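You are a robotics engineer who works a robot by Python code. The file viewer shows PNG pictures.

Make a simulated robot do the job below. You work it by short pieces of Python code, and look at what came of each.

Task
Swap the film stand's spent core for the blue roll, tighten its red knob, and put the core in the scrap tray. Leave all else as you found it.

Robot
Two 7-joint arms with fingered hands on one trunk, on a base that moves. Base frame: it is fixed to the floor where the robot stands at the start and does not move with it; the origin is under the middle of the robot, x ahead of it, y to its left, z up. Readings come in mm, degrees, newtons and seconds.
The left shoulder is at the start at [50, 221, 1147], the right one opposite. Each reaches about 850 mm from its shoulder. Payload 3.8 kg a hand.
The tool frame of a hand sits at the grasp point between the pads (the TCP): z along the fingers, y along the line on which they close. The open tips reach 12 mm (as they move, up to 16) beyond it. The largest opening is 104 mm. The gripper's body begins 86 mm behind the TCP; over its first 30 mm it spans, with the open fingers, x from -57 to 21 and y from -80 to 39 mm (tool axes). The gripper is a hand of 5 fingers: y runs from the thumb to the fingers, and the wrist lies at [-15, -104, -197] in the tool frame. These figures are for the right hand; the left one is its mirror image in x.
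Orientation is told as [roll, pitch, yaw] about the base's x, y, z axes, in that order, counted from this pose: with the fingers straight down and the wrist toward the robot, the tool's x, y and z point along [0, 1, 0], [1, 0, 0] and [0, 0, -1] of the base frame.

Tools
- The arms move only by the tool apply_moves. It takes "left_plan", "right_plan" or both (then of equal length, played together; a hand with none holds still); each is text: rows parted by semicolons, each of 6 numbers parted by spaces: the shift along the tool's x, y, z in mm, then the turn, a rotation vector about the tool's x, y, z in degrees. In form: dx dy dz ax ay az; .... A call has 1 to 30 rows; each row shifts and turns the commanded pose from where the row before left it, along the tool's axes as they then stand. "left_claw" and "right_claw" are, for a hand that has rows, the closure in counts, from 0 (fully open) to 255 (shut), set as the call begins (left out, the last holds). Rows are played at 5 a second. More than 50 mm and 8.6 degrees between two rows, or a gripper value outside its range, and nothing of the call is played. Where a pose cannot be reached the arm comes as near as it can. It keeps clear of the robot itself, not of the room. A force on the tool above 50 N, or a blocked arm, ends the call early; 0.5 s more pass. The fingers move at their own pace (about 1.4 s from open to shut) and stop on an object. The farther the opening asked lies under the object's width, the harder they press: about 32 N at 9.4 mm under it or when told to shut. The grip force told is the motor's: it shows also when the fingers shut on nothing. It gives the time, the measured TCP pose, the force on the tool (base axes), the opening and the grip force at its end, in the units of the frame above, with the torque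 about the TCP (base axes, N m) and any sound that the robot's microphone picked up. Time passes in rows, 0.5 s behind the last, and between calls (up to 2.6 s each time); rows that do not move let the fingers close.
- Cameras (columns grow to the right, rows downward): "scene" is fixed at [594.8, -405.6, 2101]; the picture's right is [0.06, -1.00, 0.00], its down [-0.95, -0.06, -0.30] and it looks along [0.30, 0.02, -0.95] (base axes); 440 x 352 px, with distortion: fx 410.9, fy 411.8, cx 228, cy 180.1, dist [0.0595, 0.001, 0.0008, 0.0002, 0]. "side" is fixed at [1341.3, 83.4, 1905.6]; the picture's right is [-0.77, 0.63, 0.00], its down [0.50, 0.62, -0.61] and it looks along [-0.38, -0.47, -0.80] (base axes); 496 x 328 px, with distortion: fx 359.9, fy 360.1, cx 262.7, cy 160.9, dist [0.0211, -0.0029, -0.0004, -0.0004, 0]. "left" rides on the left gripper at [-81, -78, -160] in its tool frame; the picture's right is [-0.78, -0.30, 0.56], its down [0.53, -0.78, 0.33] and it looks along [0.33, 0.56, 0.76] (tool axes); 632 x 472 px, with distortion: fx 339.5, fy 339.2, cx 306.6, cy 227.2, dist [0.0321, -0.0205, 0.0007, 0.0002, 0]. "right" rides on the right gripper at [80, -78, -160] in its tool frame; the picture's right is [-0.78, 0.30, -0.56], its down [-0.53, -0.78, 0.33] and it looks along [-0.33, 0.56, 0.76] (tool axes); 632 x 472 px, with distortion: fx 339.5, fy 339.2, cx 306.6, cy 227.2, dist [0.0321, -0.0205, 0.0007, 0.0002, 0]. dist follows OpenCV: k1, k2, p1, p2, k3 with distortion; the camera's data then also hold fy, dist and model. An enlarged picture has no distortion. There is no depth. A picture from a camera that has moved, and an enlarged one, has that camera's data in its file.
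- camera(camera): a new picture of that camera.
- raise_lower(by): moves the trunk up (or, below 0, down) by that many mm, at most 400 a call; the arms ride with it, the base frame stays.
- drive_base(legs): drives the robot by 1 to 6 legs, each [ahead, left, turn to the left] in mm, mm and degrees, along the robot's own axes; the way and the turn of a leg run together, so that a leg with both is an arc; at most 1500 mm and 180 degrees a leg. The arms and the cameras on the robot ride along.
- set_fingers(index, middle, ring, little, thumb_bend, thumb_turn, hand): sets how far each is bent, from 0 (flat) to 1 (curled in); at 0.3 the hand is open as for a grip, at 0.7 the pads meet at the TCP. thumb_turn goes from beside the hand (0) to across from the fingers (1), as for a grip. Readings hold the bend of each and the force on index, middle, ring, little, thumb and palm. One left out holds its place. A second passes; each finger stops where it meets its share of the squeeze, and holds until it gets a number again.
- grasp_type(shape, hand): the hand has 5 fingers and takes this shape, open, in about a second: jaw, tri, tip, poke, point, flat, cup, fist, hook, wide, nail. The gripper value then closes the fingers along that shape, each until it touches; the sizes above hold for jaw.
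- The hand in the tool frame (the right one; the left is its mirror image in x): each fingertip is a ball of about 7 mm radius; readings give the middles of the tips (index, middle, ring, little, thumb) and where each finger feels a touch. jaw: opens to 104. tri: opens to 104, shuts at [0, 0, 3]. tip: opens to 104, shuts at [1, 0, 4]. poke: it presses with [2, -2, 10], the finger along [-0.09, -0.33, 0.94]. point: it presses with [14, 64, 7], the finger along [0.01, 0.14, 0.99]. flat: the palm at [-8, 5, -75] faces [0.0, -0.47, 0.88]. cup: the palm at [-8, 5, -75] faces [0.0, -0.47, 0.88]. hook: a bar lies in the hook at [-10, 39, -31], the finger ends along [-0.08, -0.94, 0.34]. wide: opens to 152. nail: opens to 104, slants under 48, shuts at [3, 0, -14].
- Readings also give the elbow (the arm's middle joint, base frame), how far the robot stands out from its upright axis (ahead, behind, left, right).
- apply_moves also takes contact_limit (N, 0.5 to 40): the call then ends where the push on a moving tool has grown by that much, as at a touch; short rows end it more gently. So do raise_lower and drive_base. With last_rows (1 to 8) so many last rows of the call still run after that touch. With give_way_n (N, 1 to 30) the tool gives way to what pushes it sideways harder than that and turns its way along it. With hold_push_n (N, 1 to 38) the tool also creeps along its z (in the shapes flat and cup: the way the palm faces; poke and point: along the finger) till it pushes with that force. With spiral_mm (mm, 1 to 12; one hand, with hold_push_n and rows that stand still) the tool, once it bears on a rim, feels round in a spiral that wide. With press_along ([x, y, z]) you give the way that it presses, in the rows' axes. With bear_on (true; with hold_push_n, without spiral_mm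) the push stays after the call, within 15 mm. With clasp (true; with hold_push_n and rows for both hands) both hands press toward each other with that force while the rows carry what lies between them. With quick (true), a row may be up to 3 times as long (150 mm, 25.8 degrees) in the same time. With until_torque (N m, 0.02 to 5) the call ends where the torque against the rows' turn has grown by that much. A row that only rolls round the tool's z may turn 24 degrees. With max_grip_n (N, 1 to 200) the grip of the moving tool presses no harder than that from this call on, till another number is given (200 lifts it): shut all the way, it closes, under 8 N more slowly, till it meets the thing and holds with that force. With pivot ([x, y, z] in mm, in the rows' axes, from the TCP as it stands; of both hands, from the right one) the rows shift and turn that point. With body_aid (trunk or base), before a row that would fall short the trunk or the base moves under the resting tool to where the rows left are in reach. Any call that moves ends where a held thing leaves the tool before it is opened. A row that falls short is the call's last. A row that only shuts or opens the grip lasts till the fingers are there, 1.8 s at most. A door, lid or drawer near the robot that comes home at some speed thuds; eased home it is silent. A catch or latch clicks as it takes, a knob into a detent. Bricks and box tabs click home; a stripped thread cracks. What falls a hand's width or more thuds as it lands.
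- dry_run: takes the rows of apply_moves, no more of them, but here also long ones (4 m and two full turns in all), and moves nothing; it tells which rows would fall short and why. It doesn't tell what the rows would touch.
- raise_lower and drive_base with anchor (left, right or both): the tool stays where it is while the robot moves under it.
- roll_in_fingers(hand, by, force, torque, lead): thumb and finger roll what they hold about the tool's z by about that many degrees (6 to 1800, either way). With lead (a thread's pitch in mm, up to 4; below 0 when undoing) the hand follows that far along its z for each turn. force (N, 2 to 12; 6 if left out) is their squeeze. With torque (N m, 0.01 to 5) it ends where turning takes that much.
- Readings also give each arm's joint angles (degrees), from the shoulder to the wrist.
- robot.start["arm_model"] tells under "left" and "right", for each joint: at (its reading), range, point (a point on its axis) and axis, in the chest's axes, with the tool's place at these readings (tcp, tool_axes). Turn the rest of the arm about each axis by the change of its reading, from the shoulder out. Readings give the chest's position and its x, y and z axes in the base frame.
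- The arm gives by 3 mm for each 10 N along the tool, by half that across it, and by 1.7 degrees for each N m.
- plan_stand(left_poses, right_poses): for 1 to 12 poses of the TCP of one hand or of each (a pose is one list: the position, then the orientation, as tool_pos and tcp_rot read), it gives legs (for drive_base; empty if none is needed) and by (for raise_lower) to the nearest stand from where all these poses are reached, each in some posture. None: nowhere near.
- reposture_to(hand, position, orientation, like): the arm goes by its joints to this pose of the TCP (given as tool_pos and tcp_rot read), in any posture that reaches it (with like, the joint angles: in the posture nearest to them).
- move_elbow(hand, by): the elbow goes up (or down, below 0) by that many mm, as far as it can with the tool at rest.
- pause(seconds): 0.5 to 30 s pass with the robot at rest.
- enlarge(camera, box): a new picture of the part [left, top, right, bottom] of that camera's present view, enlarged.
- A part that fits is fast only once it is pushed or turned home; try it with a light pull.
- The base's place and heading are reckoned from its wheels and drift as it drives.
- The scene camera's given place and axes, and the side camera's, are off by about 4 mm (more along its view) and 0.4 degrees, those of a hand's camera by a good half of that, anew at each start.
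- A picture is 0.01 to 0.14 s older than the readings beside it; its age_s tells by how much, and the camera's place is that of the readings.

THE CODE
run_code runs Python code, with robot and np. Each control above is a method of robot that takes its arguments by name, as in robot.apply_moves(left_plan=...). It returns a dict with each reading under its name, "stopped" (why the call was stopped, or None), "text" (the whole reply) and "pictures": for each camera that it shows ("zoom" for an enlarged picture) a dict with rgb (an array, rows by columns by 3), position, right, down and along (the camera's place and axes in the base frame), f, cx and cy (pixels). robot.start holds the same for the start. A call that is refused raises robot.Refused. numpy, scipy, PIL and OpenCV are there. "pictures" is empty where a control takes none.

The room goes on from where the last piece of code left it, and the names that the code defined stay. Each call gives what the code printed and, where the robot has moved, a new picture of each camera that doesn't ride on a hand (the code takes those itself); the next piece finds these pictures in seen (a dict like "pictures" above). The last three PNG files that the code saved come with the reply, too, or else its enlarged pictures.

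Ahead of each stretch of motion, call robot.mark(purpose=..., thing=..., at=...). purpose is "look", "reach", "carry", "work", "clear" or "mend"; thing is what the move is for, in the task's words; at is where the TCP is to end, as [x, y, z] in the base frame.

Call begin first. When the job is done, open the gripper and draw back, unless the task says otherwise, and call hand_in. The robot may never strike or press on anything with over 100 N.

Request:
begin()

```text
The code runs in /workdir/runs/start0.
clock: 0.0
left_tool_pos: [588.1, 2.8, 1071.0]
left_tcp_rot: [0.0, -0.1, 0.0]
left_ft_force: [0.4, 0.1, 0.1]
left_moment: [0.0, -0.01, -0.04]
left_width: 103.5
left_grip_force: 0.1
left_shape: jaw
left_bend: [0.3, 0.3, 0.3, 0.3, 0.3, 0.97]
left_finger forces: [0.0, 0.0, 0.0, 0.0, 0.1, 0.0]
left_fingertips: [[-5.6, 58.1, 2.3], [10.9, 59.0, 3.5], [27.7, 60.4, 0.3], [43.4, 56.6, -19.2], [-1.1, -59.0, 1.9]]
left_joint angles: [72.5, -1.4, -33.3, 86.5, 14.5, -110.0, 35.8]
left_elbow: [322.3, 195.5, 1043.9]
right_tool_pos: [366.3, -493.5, 1063.2]
right_tcp_rot: [-0.1, 0.0, 0.0]
right_ft_force: [0.7, 0.4, 0.0]
right_moment: [0.01, 0.01, 0.01]
right_width: 103.5
right_grip_force: 0.0
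right_shape: jaw
right_bend: [0.3, 0.3, 0.3, 0.3, 0.3, 0.97]
right_finger forces: [0.0, 0.0, 0.0, 0.0, 0.0, 0.0]
right_fingertips: [[6.5, 57.7, 2.6], [-10.5, 58.9, 4.1], [-28.1, 58.7, 0.4], [-43.9, 57.2, -18.9], [-0.4, -58.9, 2.0]]
right_joint angles: [9.5, 53.8, 50.4, 117.1, 67.1, -109.8, -2.3]
right_elbow: [72.7, -469.1, 990.9]
trunk travel left (down, up): [-225.0, 231.0]
robot x, y, heading: [1.1, 4.8, 0.1]
stands out: [663.0, 316.0, 290.0, 557.0]
chest position: [12.3, -0.4, 1152.7]
chest axes: [[0.99, 0.0, -0.1411], [0.0, 1.0, 0.0001], [0.1411, -0.0001, 0.99]]
at 0 s; pictures: scene, side
```

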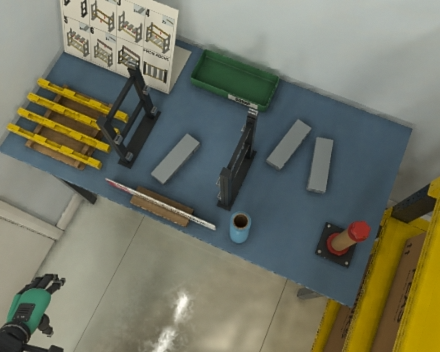

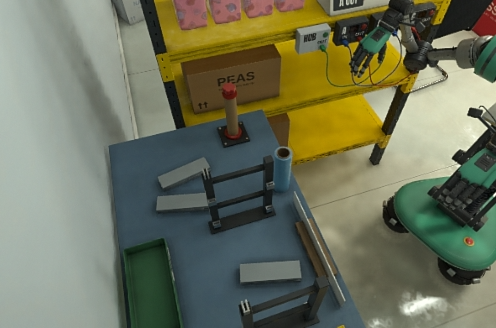

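```python
import numpy as np, cv2, json
from PIL import Image
print(robot.start.keys())
for k,v in robot.start['pictures'].items():
    print(k,{a:b for a,b in v.items() if a!='rgb'})
print(robot.start['arm_model'])
z1=robot.enlarge(camera='scene',box=[295,200,395,280])
z2=robot.enlarge(camera='side',box=[185,70,305,200])
z3=robot.enlarge(camera='scene',box=[180,30,300,130])
print({a:b for a,b in z1['pictures']['zoom'].items() if a!='rgb'})
print(z1['text'])
```

```text
dict_keys(['stopped', 'text', 'clock', 'left_tool_pos', 'left_tcp_rot', 'left_ft_force', 'left_moment', 'left_width', 'left_grip_force', 'left_shape', 'left_bend', 'left_finger forces', 'left_fingertips', 'left_joint angles', 'left_elbow', 'right_tool_pos', 'right_tcp_rot', 'right_ft_force', 'right_moment', 'right_width', 'right_grip_force', 'right_shape', 'right_bend', 'right_finger forces', 'right_fingertips', 'right_joint angles', 'right_elbow', 'trunk travel left (down, up)', 'robot x, y, heading', 'stands out', 'chest position', 'chest axes', 'pictures', 'arm_model'])
scene {'position': array([ 594.8, -405.6, 2101. ]), 'right': array([ 0.0619, -0.9981,  0.    ]), 'down': array([-0.952 , -0.059 , -0.3004]), 'along': array([ 0.2999,  0.0186, -0.9538]), 'f': 410.9, 'cx': 228.0, 'cy': 180.1, 'fy': 411.8, 'dist': array([0.0595, 0.001 , 0.0008, 0.0002, 0.    ]), 'model': 'radial', 'age_s': 0.099}
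right {'position': array([ 286.8, -415. , 1223.7]), 'right': array([ 0.2953, -0.7755,  0.558 ]), 'down': array([-0.7766, -0.535 , -0.3326]), 'along': array([ 0.5565, -0.3351, -0.7603]), 'f': 339.5, 'cx': 306.6, 'cy': 227.2, 'fy': 339.2, 'dist': array([ 0.0321, -0.0205,  0.0007,  0.0002,  0.    ]), 'model': 'radial', 'age_s': 0.049}
left {'position': array([ 508.5,  -77.6, 1231.2]), 'right': array([-0.2947, -0.775 , -0.559 ]), 'down': array([-0.7761,  0.5355, -0.333 ]), 'along': array([ 0.5575,  0.3357, -0.7593]), 'f': 339.5, 'cx': 306.6, 'cy': 227.2, 'fy': 339.2, 'dist': array([ 0.0321, -0.0205,  0.0007,  0.0002,  0.    ]), 'model': 'radial', 'age_s': 0.035}
side {'position': array([1341.3,   83.4, 1905.6]), 'right': array([-0.7749,  0.6321,  0.    ]), 'down': array([ 0.5028,  0.6163, -0.6061]), 'along': array([-0.3832, -0.4697, -0.7954]), 'f': 359.9, 'cx': 262.7, 'cy': 160.9, 'fy': 360.1, 'dist': array([ 0.0211, -0.0029, -0.0004, -0.0004,  0.    ]), 'model': 'radial', 'age_s': 0.052}
{'left': {'at': [72.51, -1.35, -33.3, 86.49, 14.46, -109.96, 35.75], 'range': [[-66.0, 170.0], [-23.0, 147.0], [-147.0, 147.0], [2.0, 144.0], [-164.0, 164.0], [-115.0, 115.0], [-172.0, 172.0]], 'point': [[39.7, 152.2, 0.2], [39.7, 221.2, 0.2], [123.2, 219.2, -26.1], [325.2, 198.1, -63.8], [384.1, 140.8, 7.9], [450.2, 18.3, 182.1], [489.2, 18.3, 143.3]], 'axis': [[0.0, -1.0, 0.0001], [0.3003, 0.0001, 0.9538], [-0.9536, 0.0237, 0.3003], [-0.1838, -0.8356, -0.5176], [-0.2966, 0.5492, -0.7813], [-0.4119, -0.8116, -0.4142], [-0.7086, -0.0004, 0.7056]], 'slides': [False, False, False, False, False, False, False], 'tcp': [581.5, 3.3, 1.6], 'tool_axes': [[-0.0004, 1.0, 0.0001], [0.99, 0.0004, 0.1413], [0.1413, 0.0002, -0.99]]}, 'right': {'at': [9.51, 53.8, 50.43, 117.13, 67.12, -109.84, -2.27], 'range':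 [[-66.0, 170.0], [-23.0, 147.0], [-147.0, 147.0], [2.0, 144.0], [-164.0, 164.0], [-115.0, 115.0], [-172.0, 172.0]], 'point': [[39.7, -151.9, 0.2], [39.7, -221.0, 0.3], [48.3, -291.7, -50.8], [83.8, -470.1, -148.6], [137.8, -501.4, -59.2], [232.1, -509.7, 142.8], [271.1, -509.7, 103.9]], 'axis': [[0.0, -1.0, 0.0001], [-0.9862, 0.0, -0.1654], [0.0977, -0.807, -0.5824], [-0.8453, -0.3762, 0.3794], [0.423, -0.0372, 0.9054], [-0.0278, -0.9992, -0.028], [0.7084, 0.0001, -0.7058]], 'slides': [False, False, False, False, False, False, False], 'tcp': [363.3, -494.6, -37.8], 'tool_axes': [[-0.0001, 1.0, 0.0], [0.99, 0.0001, 0.141], [0.141, 0.0, -0.99]]}}
{'position': array([ 594.8, -405.6, 2101. ]), 'right': array([ 0.0619, -0.9981,  0.    ]), 'down': array([-0.952 , -0.059 , -0.3004]), 'along': array([ 0.2999,  0.0186, -0.9538]), 'f': 1812.8, 'cx': -291.8, 'cy': -86.7, 'age_s': 0.099}
4.41 times; it has an f, cx and cy of its own
at 0 s; pictures: 002_zoom.png, 003_zoom.png, 004_zoom.png
```

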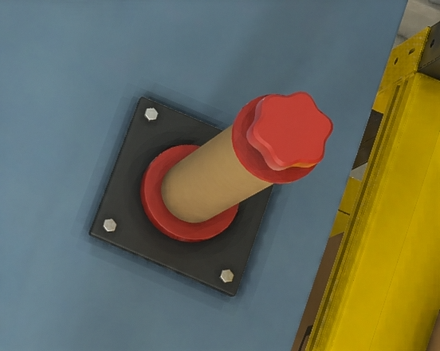

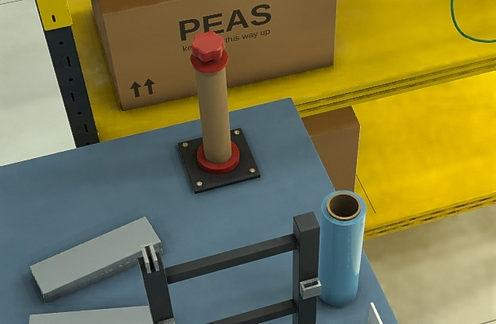

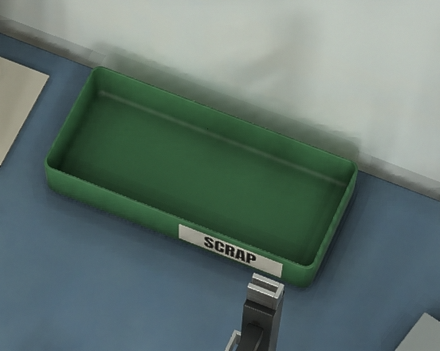

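```python
Z={}
Z['sc_knob']=robot.enlarge(camera='scene',box=[318,205,390,263])['pictures']['zoom']
Z['sd_knob']=robot.enlarge(camera='side',box=[205,75,265,115])['pictures']['zoom']
Z['sd_base']=robot.enlarge(camera='side',box=[200,108,266,152])['pictures']['zoom']
def up(p,name,s=2):
    im=Image.fromarray(p['rgb']); im=im.resize((im.width*s,im.height*s),Image.LANCZOS); im.save(name)
up(Z['sc_knob'],'a.png');up(Z['sd_knob'],'b.png');up(Z['sd_base'],'c.png')
```

```text
at 0 s; pictures: a.png, b.png, c.png
```

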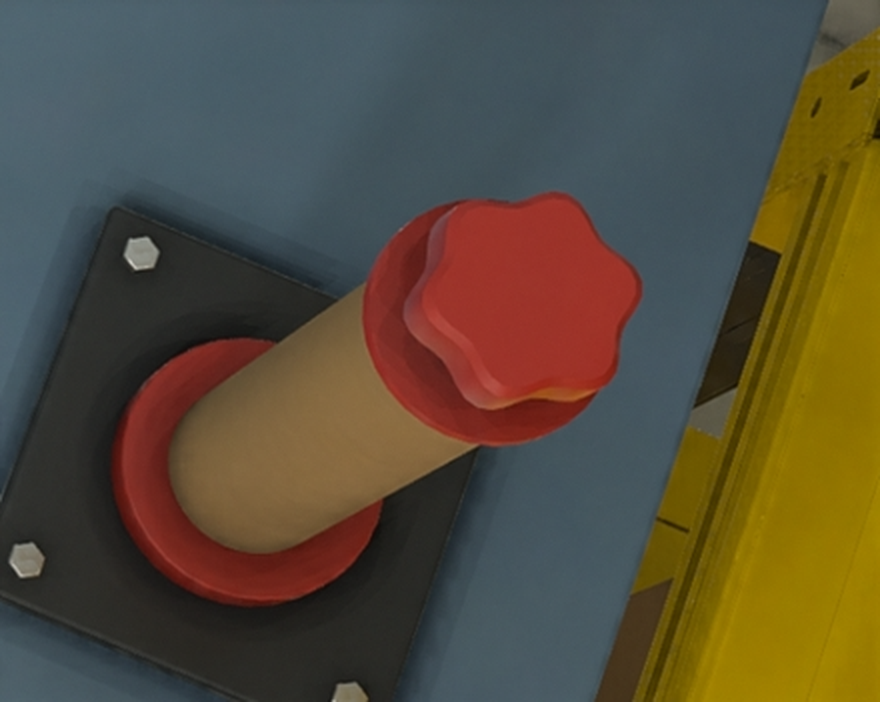

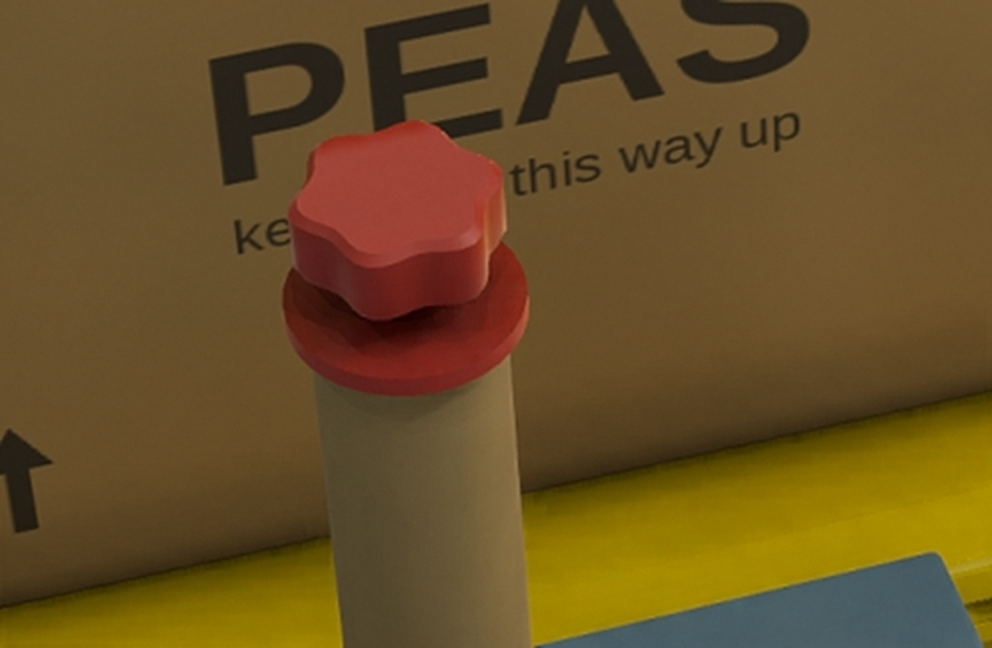

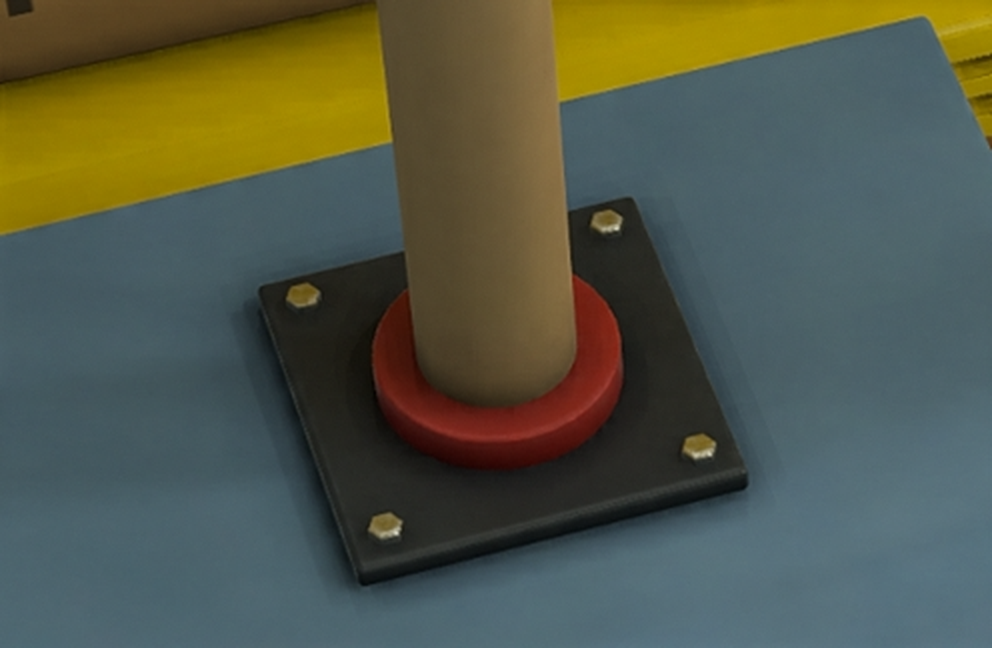

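```python
up(robot.start['pictures']['right'],'a.png',1);up(robot.start['pictures']['left'],'b.png',1);up(robot.start['pictures']['scene'],'c.png',3)
```

```text
at 0 s; pictures: a.png, b.png, c.png
```

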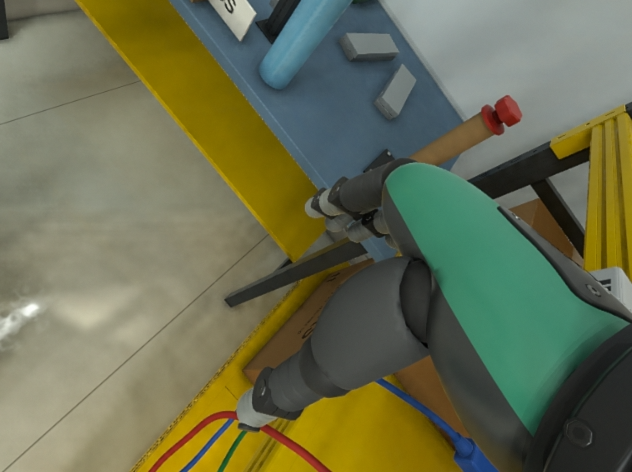

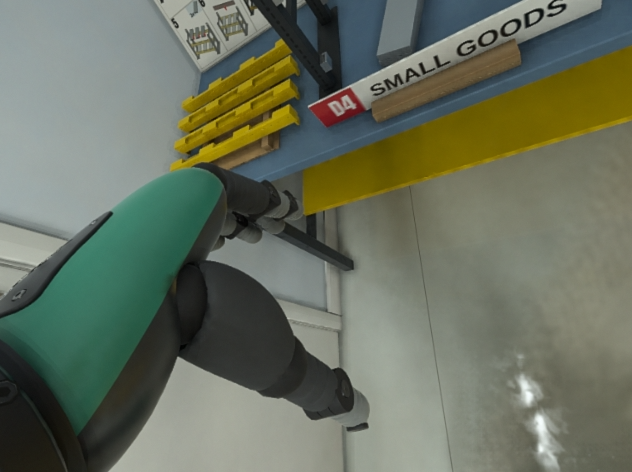

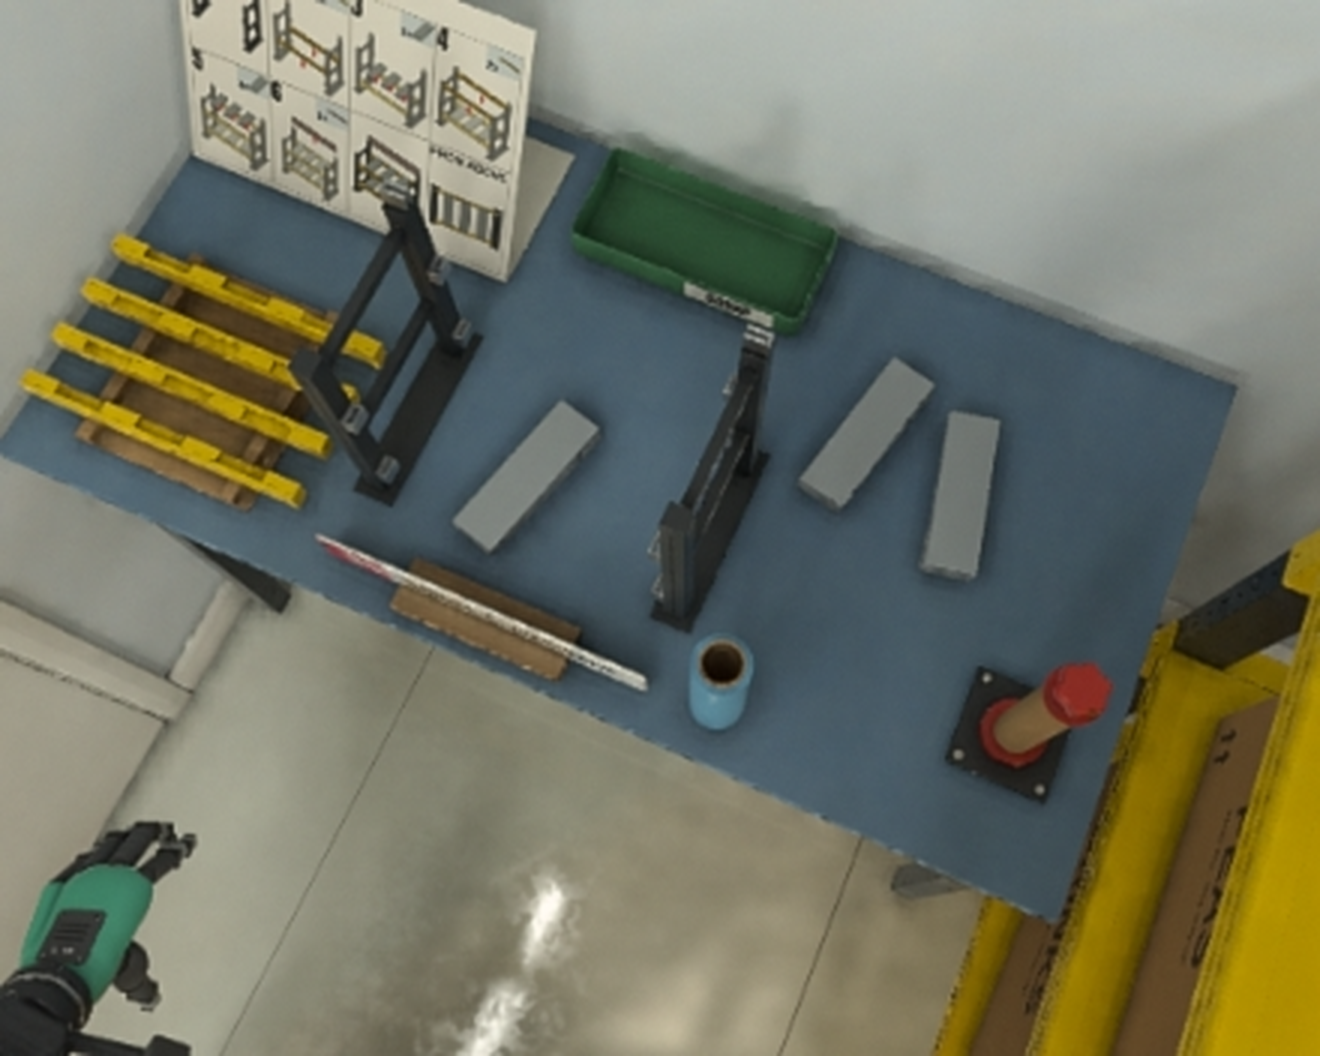

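```python
def ray(p,u,v):
    fy=p.get('fy',p['f'])
    x=(u-p['cx'])/p['f']; y=(v-p['cy'])/fy
    if p.get('dist') is not None:
        K=np.array([[p['f'],0,p['cx']],[0,fy,p['cy']],[0,0,1.]])
        x,y=cv2.undistortPoints(np.array([[[u,v]]],float),K,np.array(p['dist'],float))[0,0]
    d=x*np.array(p['right'])+y*np.array(p['down'])+np.array(p['along'])
    return np.array(p['position'],float),d/np.linalg.norm(d)
def tri(*obs):
    A=np.zeros((3,3));b=np.zeros(3);rs=[]
    for p,u,v in obs:
        o,d=ray(p,u,v);M=np.eye(3)-np.outer(d,d);A+=M;b+=M@o;rs.append((o,M))
    X=np.linalg.solve(A,b)
    return X.round(1),[round(float(np.linalg.norm(M@(X-o))),1) for o,M in rs]
def onz(p,u,v,z):
    o,d=ray(p,u,v);return (o+d*(z-o[2])/d[2]).round(1)
def proj(p,X):
    X=np.atleast_2d(np.array(X,float))-np.array(p['position'])
    c=np.stack([X@np.array(p['right']),X@np.array(p['down']),X@np.array(p['along'])],1)
    x=c[:,0]/c[:,2];y=c[:,1]/c[:,2]
    if p.get('dist') is not None:
        k1,k2,p1,p2,k3=p['dist'];r2=x*x+y*y;k=1+k1*r2+k2*r2*r2+k3*r2**3
        x,y=x*k+2*p1*x*y+p2*(r2+2*x*x),y*k+p1*(r2+2*y*y)+2*p2*x*y
    return np.stack([x*p['f']+p['cx'],y*p.get('fy',p['f'])+p['cy']],1)
def h(u,v,s=2): return ((u+.5)/s-.5,(v+.5)/s-.5)
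sc=z1['pictures']['zoom']; sb=Z['sd_base']
# bolts
for a,b in [((151,114),(385,526)),((110,225),(699,447)),((227,275),(606,222))]:
    print(tri((sc,*a),(sb,*h(*b))))
print('knob top',tri((Z['sc_knob'],*h(531,295)),(Z['sd_knob'],*h(399,192))))
Z['sc_roll']=robot.enlarge(camera='scene',box=[205,195,278,253])['pictures']['zoom']
Z['sd_roll']=robot.enlarge(camera='side',box=[243,140,325,196])['pictures']['zoom']
Z['r_knob']=robot.enlarge(camera='right',box=[400,70,540,180])['pictures']['zoom']
up(Z['sc_roll'],'a.png');up(Z['sd_roll'],'b.png');up(Z['r_knob'],'c.png')
```

```text
(array([ 872.6, -713.4,  814.7]), [7.0, 7.0])
(array([ 790.6, -683.1,  814.7]), [6.4, 6.4])
(array([ 760.6, -764.4,  815.9]), [6.4, 6.4])
knob top (array([ 816.5, -737.3, 1058.8]), [6.0, 6.0])
at 0 s; pictures: a.png, b.png, c.png
```

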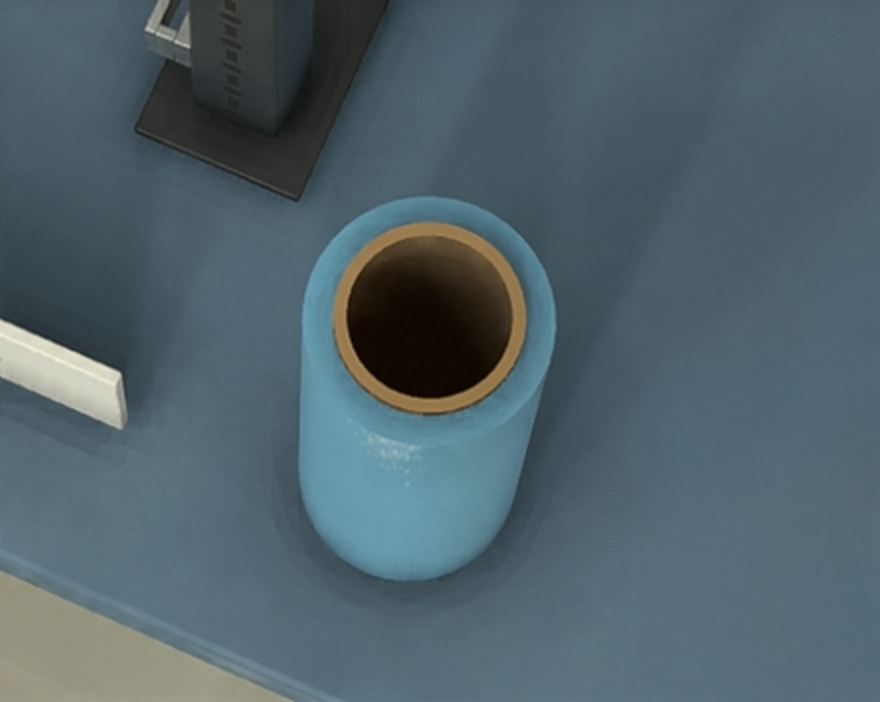

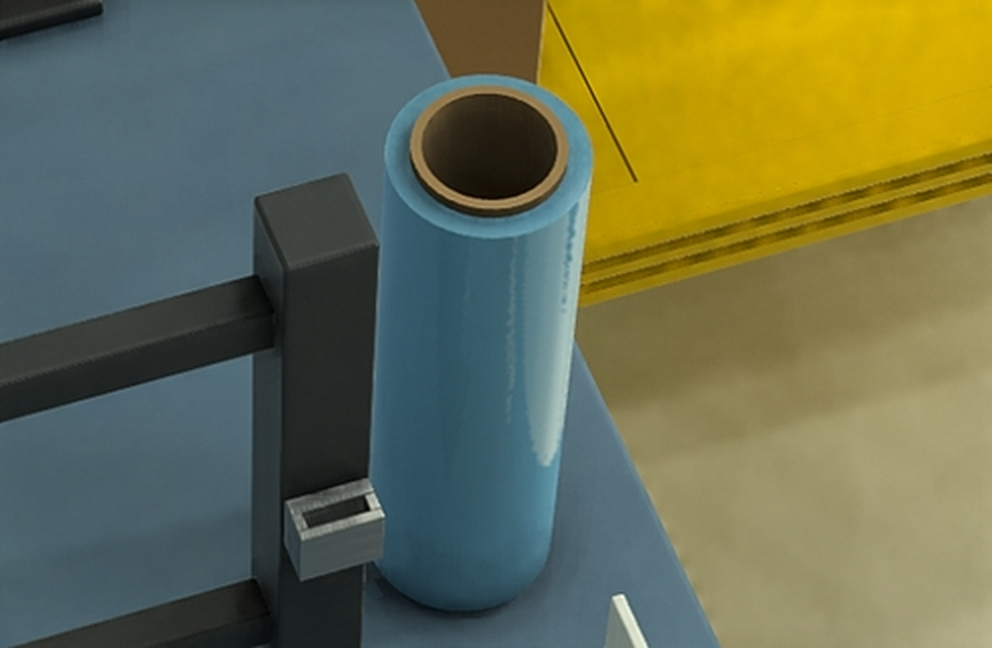

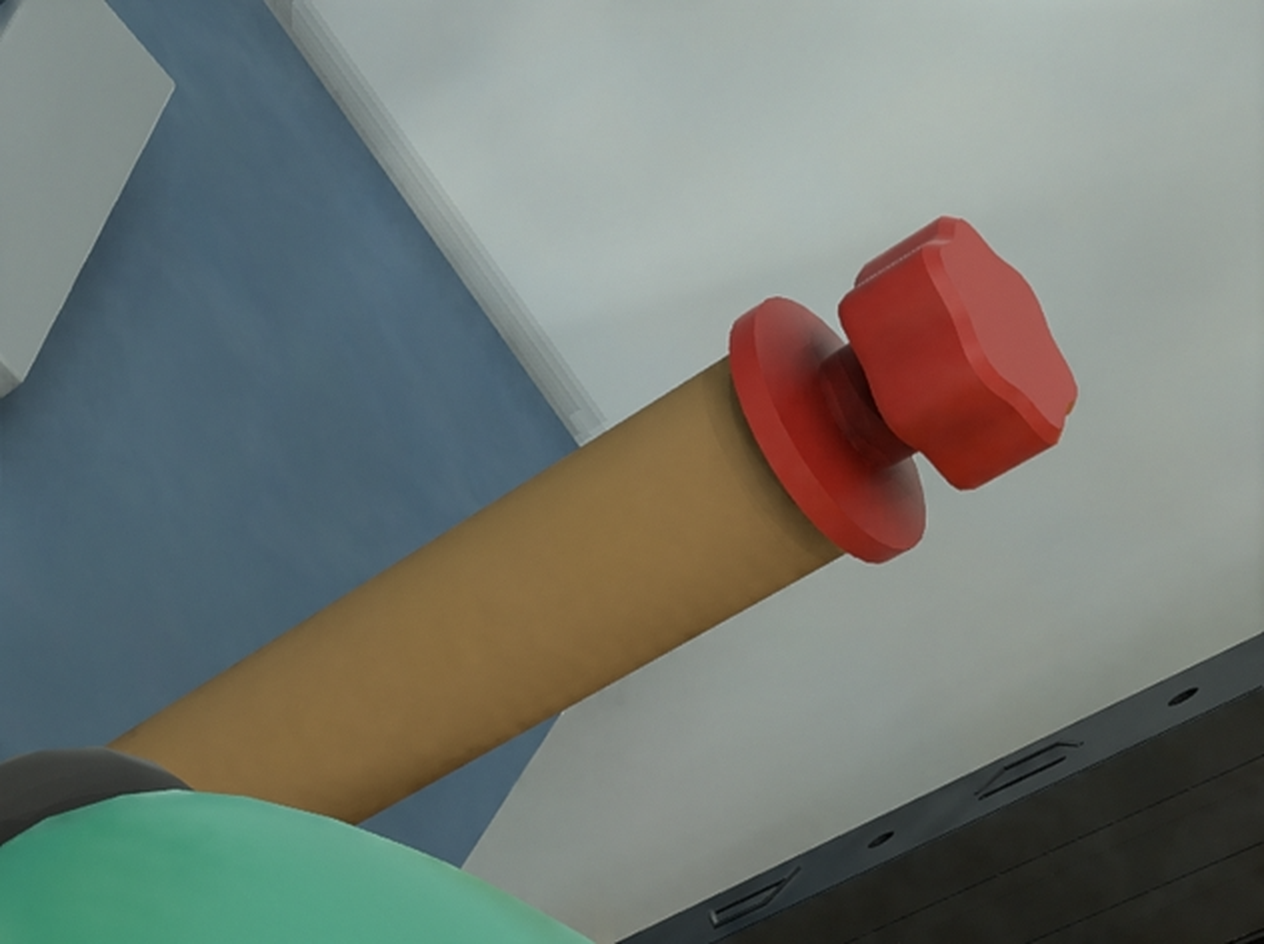

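```python
print('knob top3',tri((Z['sc_knob'],*h(531,295)),(Z['sd_knob'],*h(399,192)),(Z['r_knob'],*h(1010,322))))
print(tri((Z['sc_knob'],*h(531,295)),(Z['r_knob'],*h(1010,322))),tri((Z['sd_knob'],*h(399,192)),(Z['r_knob'],*h(1010,322))))
print('roll top',tri((Z['sc_roll'],*h(430,317)),(Z['sd_roll'],*h(489,147))))
Z['sc_pl']=robot.enlarge(camera='scene',box=[235,100,355,196])['pictures']['zoom']
Z['sd_pl']=robot.enlarge(camera='side',box=[140,140,290,240])['pictures']['zoom']
Z['r_pl']=robot.enlarge(camera='right',box=[200,0,440,180])['pictures']['zoom']
up(Z['sc_pl'],'a.png',3);up(Z['sd_pl'],'b.png',3);up(Z['r_pl'],'c.png',2)
```

```text
knob top3 (array([ 816.3, -737.3, 1061.4]), [6.8, 5.5, 2.5])
(array([ 810.2, -732.6, 1064.8]), [2.5, 2.5]) (array([ 820.2, -741.5, 1061.6]), [0.3, 0.3])
roll top (array([ 829.8, -430.1, 1000.5]), [5.5, 5.5])
at 0 s; pictures: a.png, b.png, c.png
```

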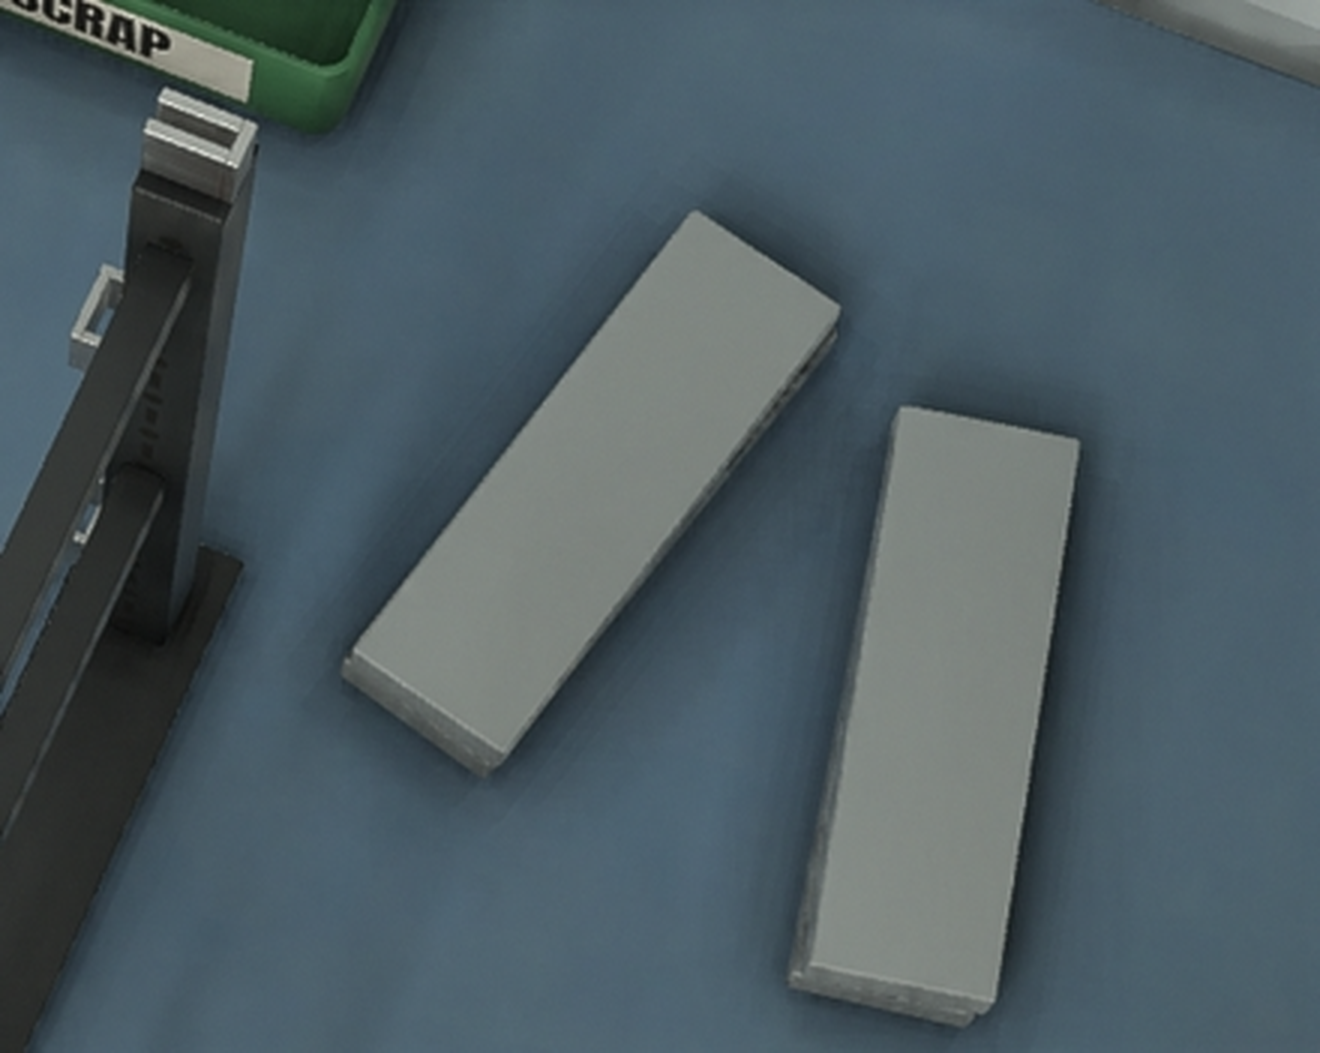

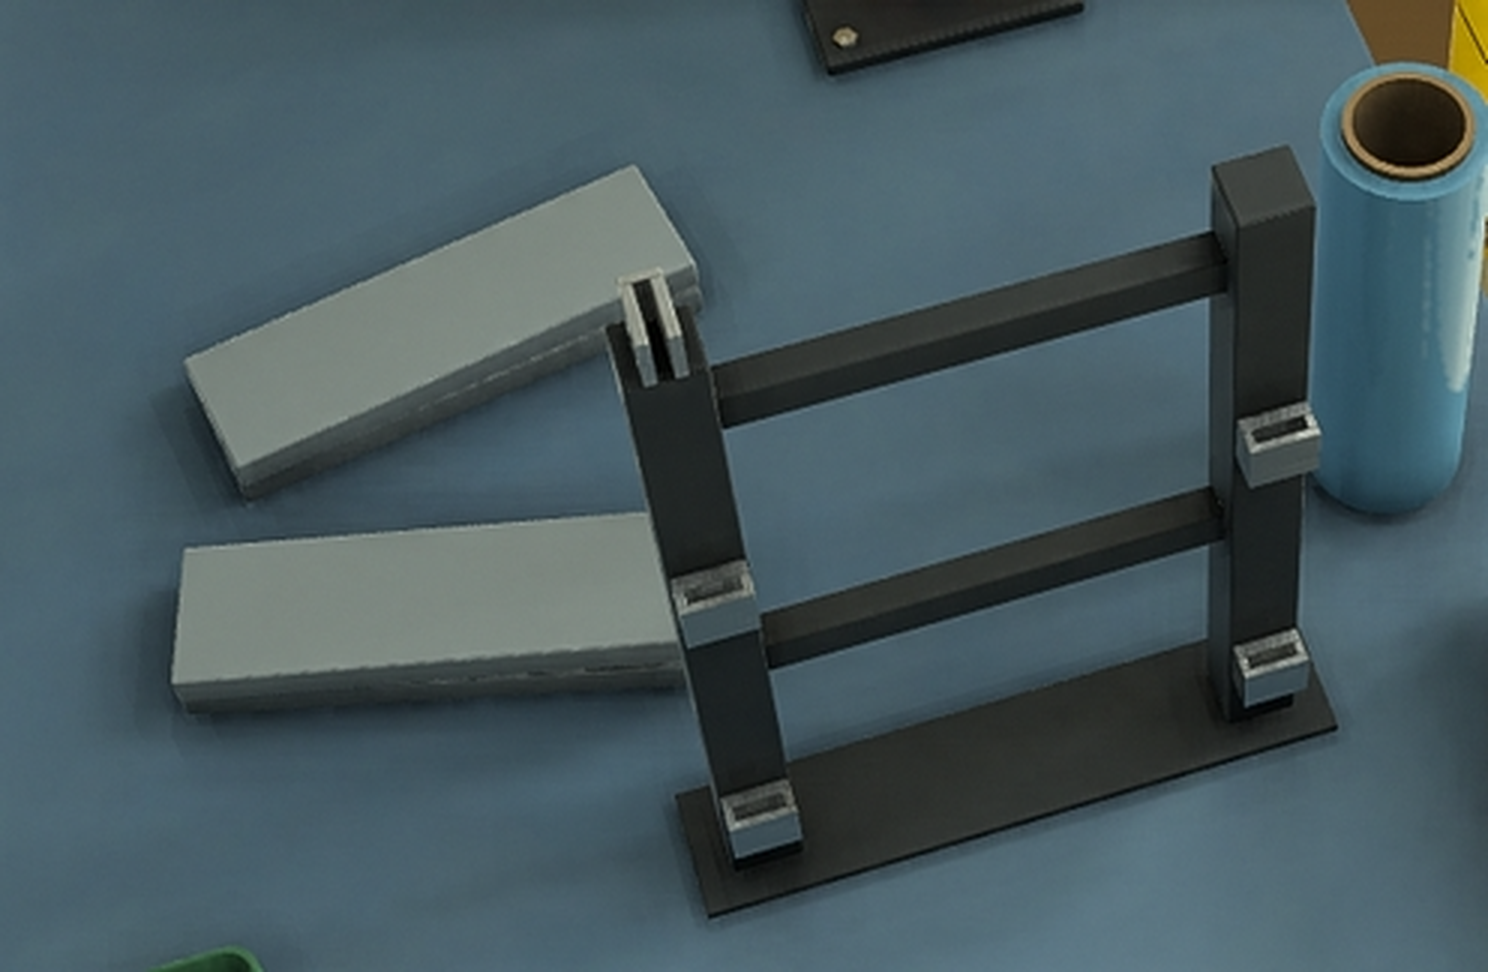

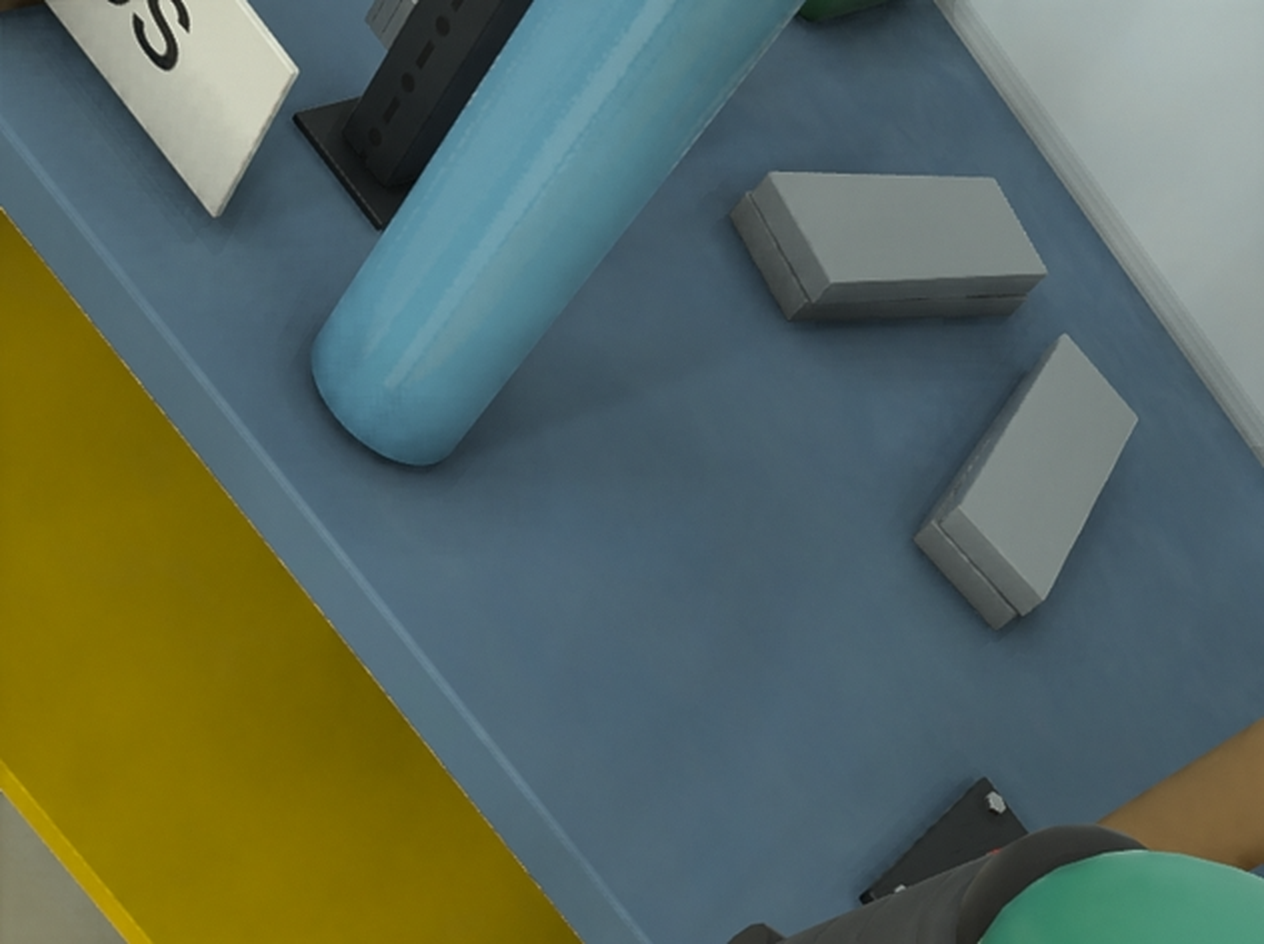

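```python
Z['sc_L']=robot.enlarge(camera='scene',box=[90,110,230,240])['pictures']['zoom']
Z['sd_L']=robot.enlarge(camera='side',box=[200,185,370,328])['pictures']['zoom']
Z['l_L']=robot.enlarge(camera='left',box=[280,0,632,160])['pictures']['zoom']
up(Z['sc_L'],'a.png',3);up(Z['sd_L'],'b.png',3);up(Z['l_L'],'c.png',2)
for k in ['sc_L','sd_L','l_L']: print(Z[k]['rgb'].shape)
```

```text
(351, 440, 3)
(324, 496, 3)
(472, 632, 3)
at 0 s; pictures: a.png, b.png, c.png
```

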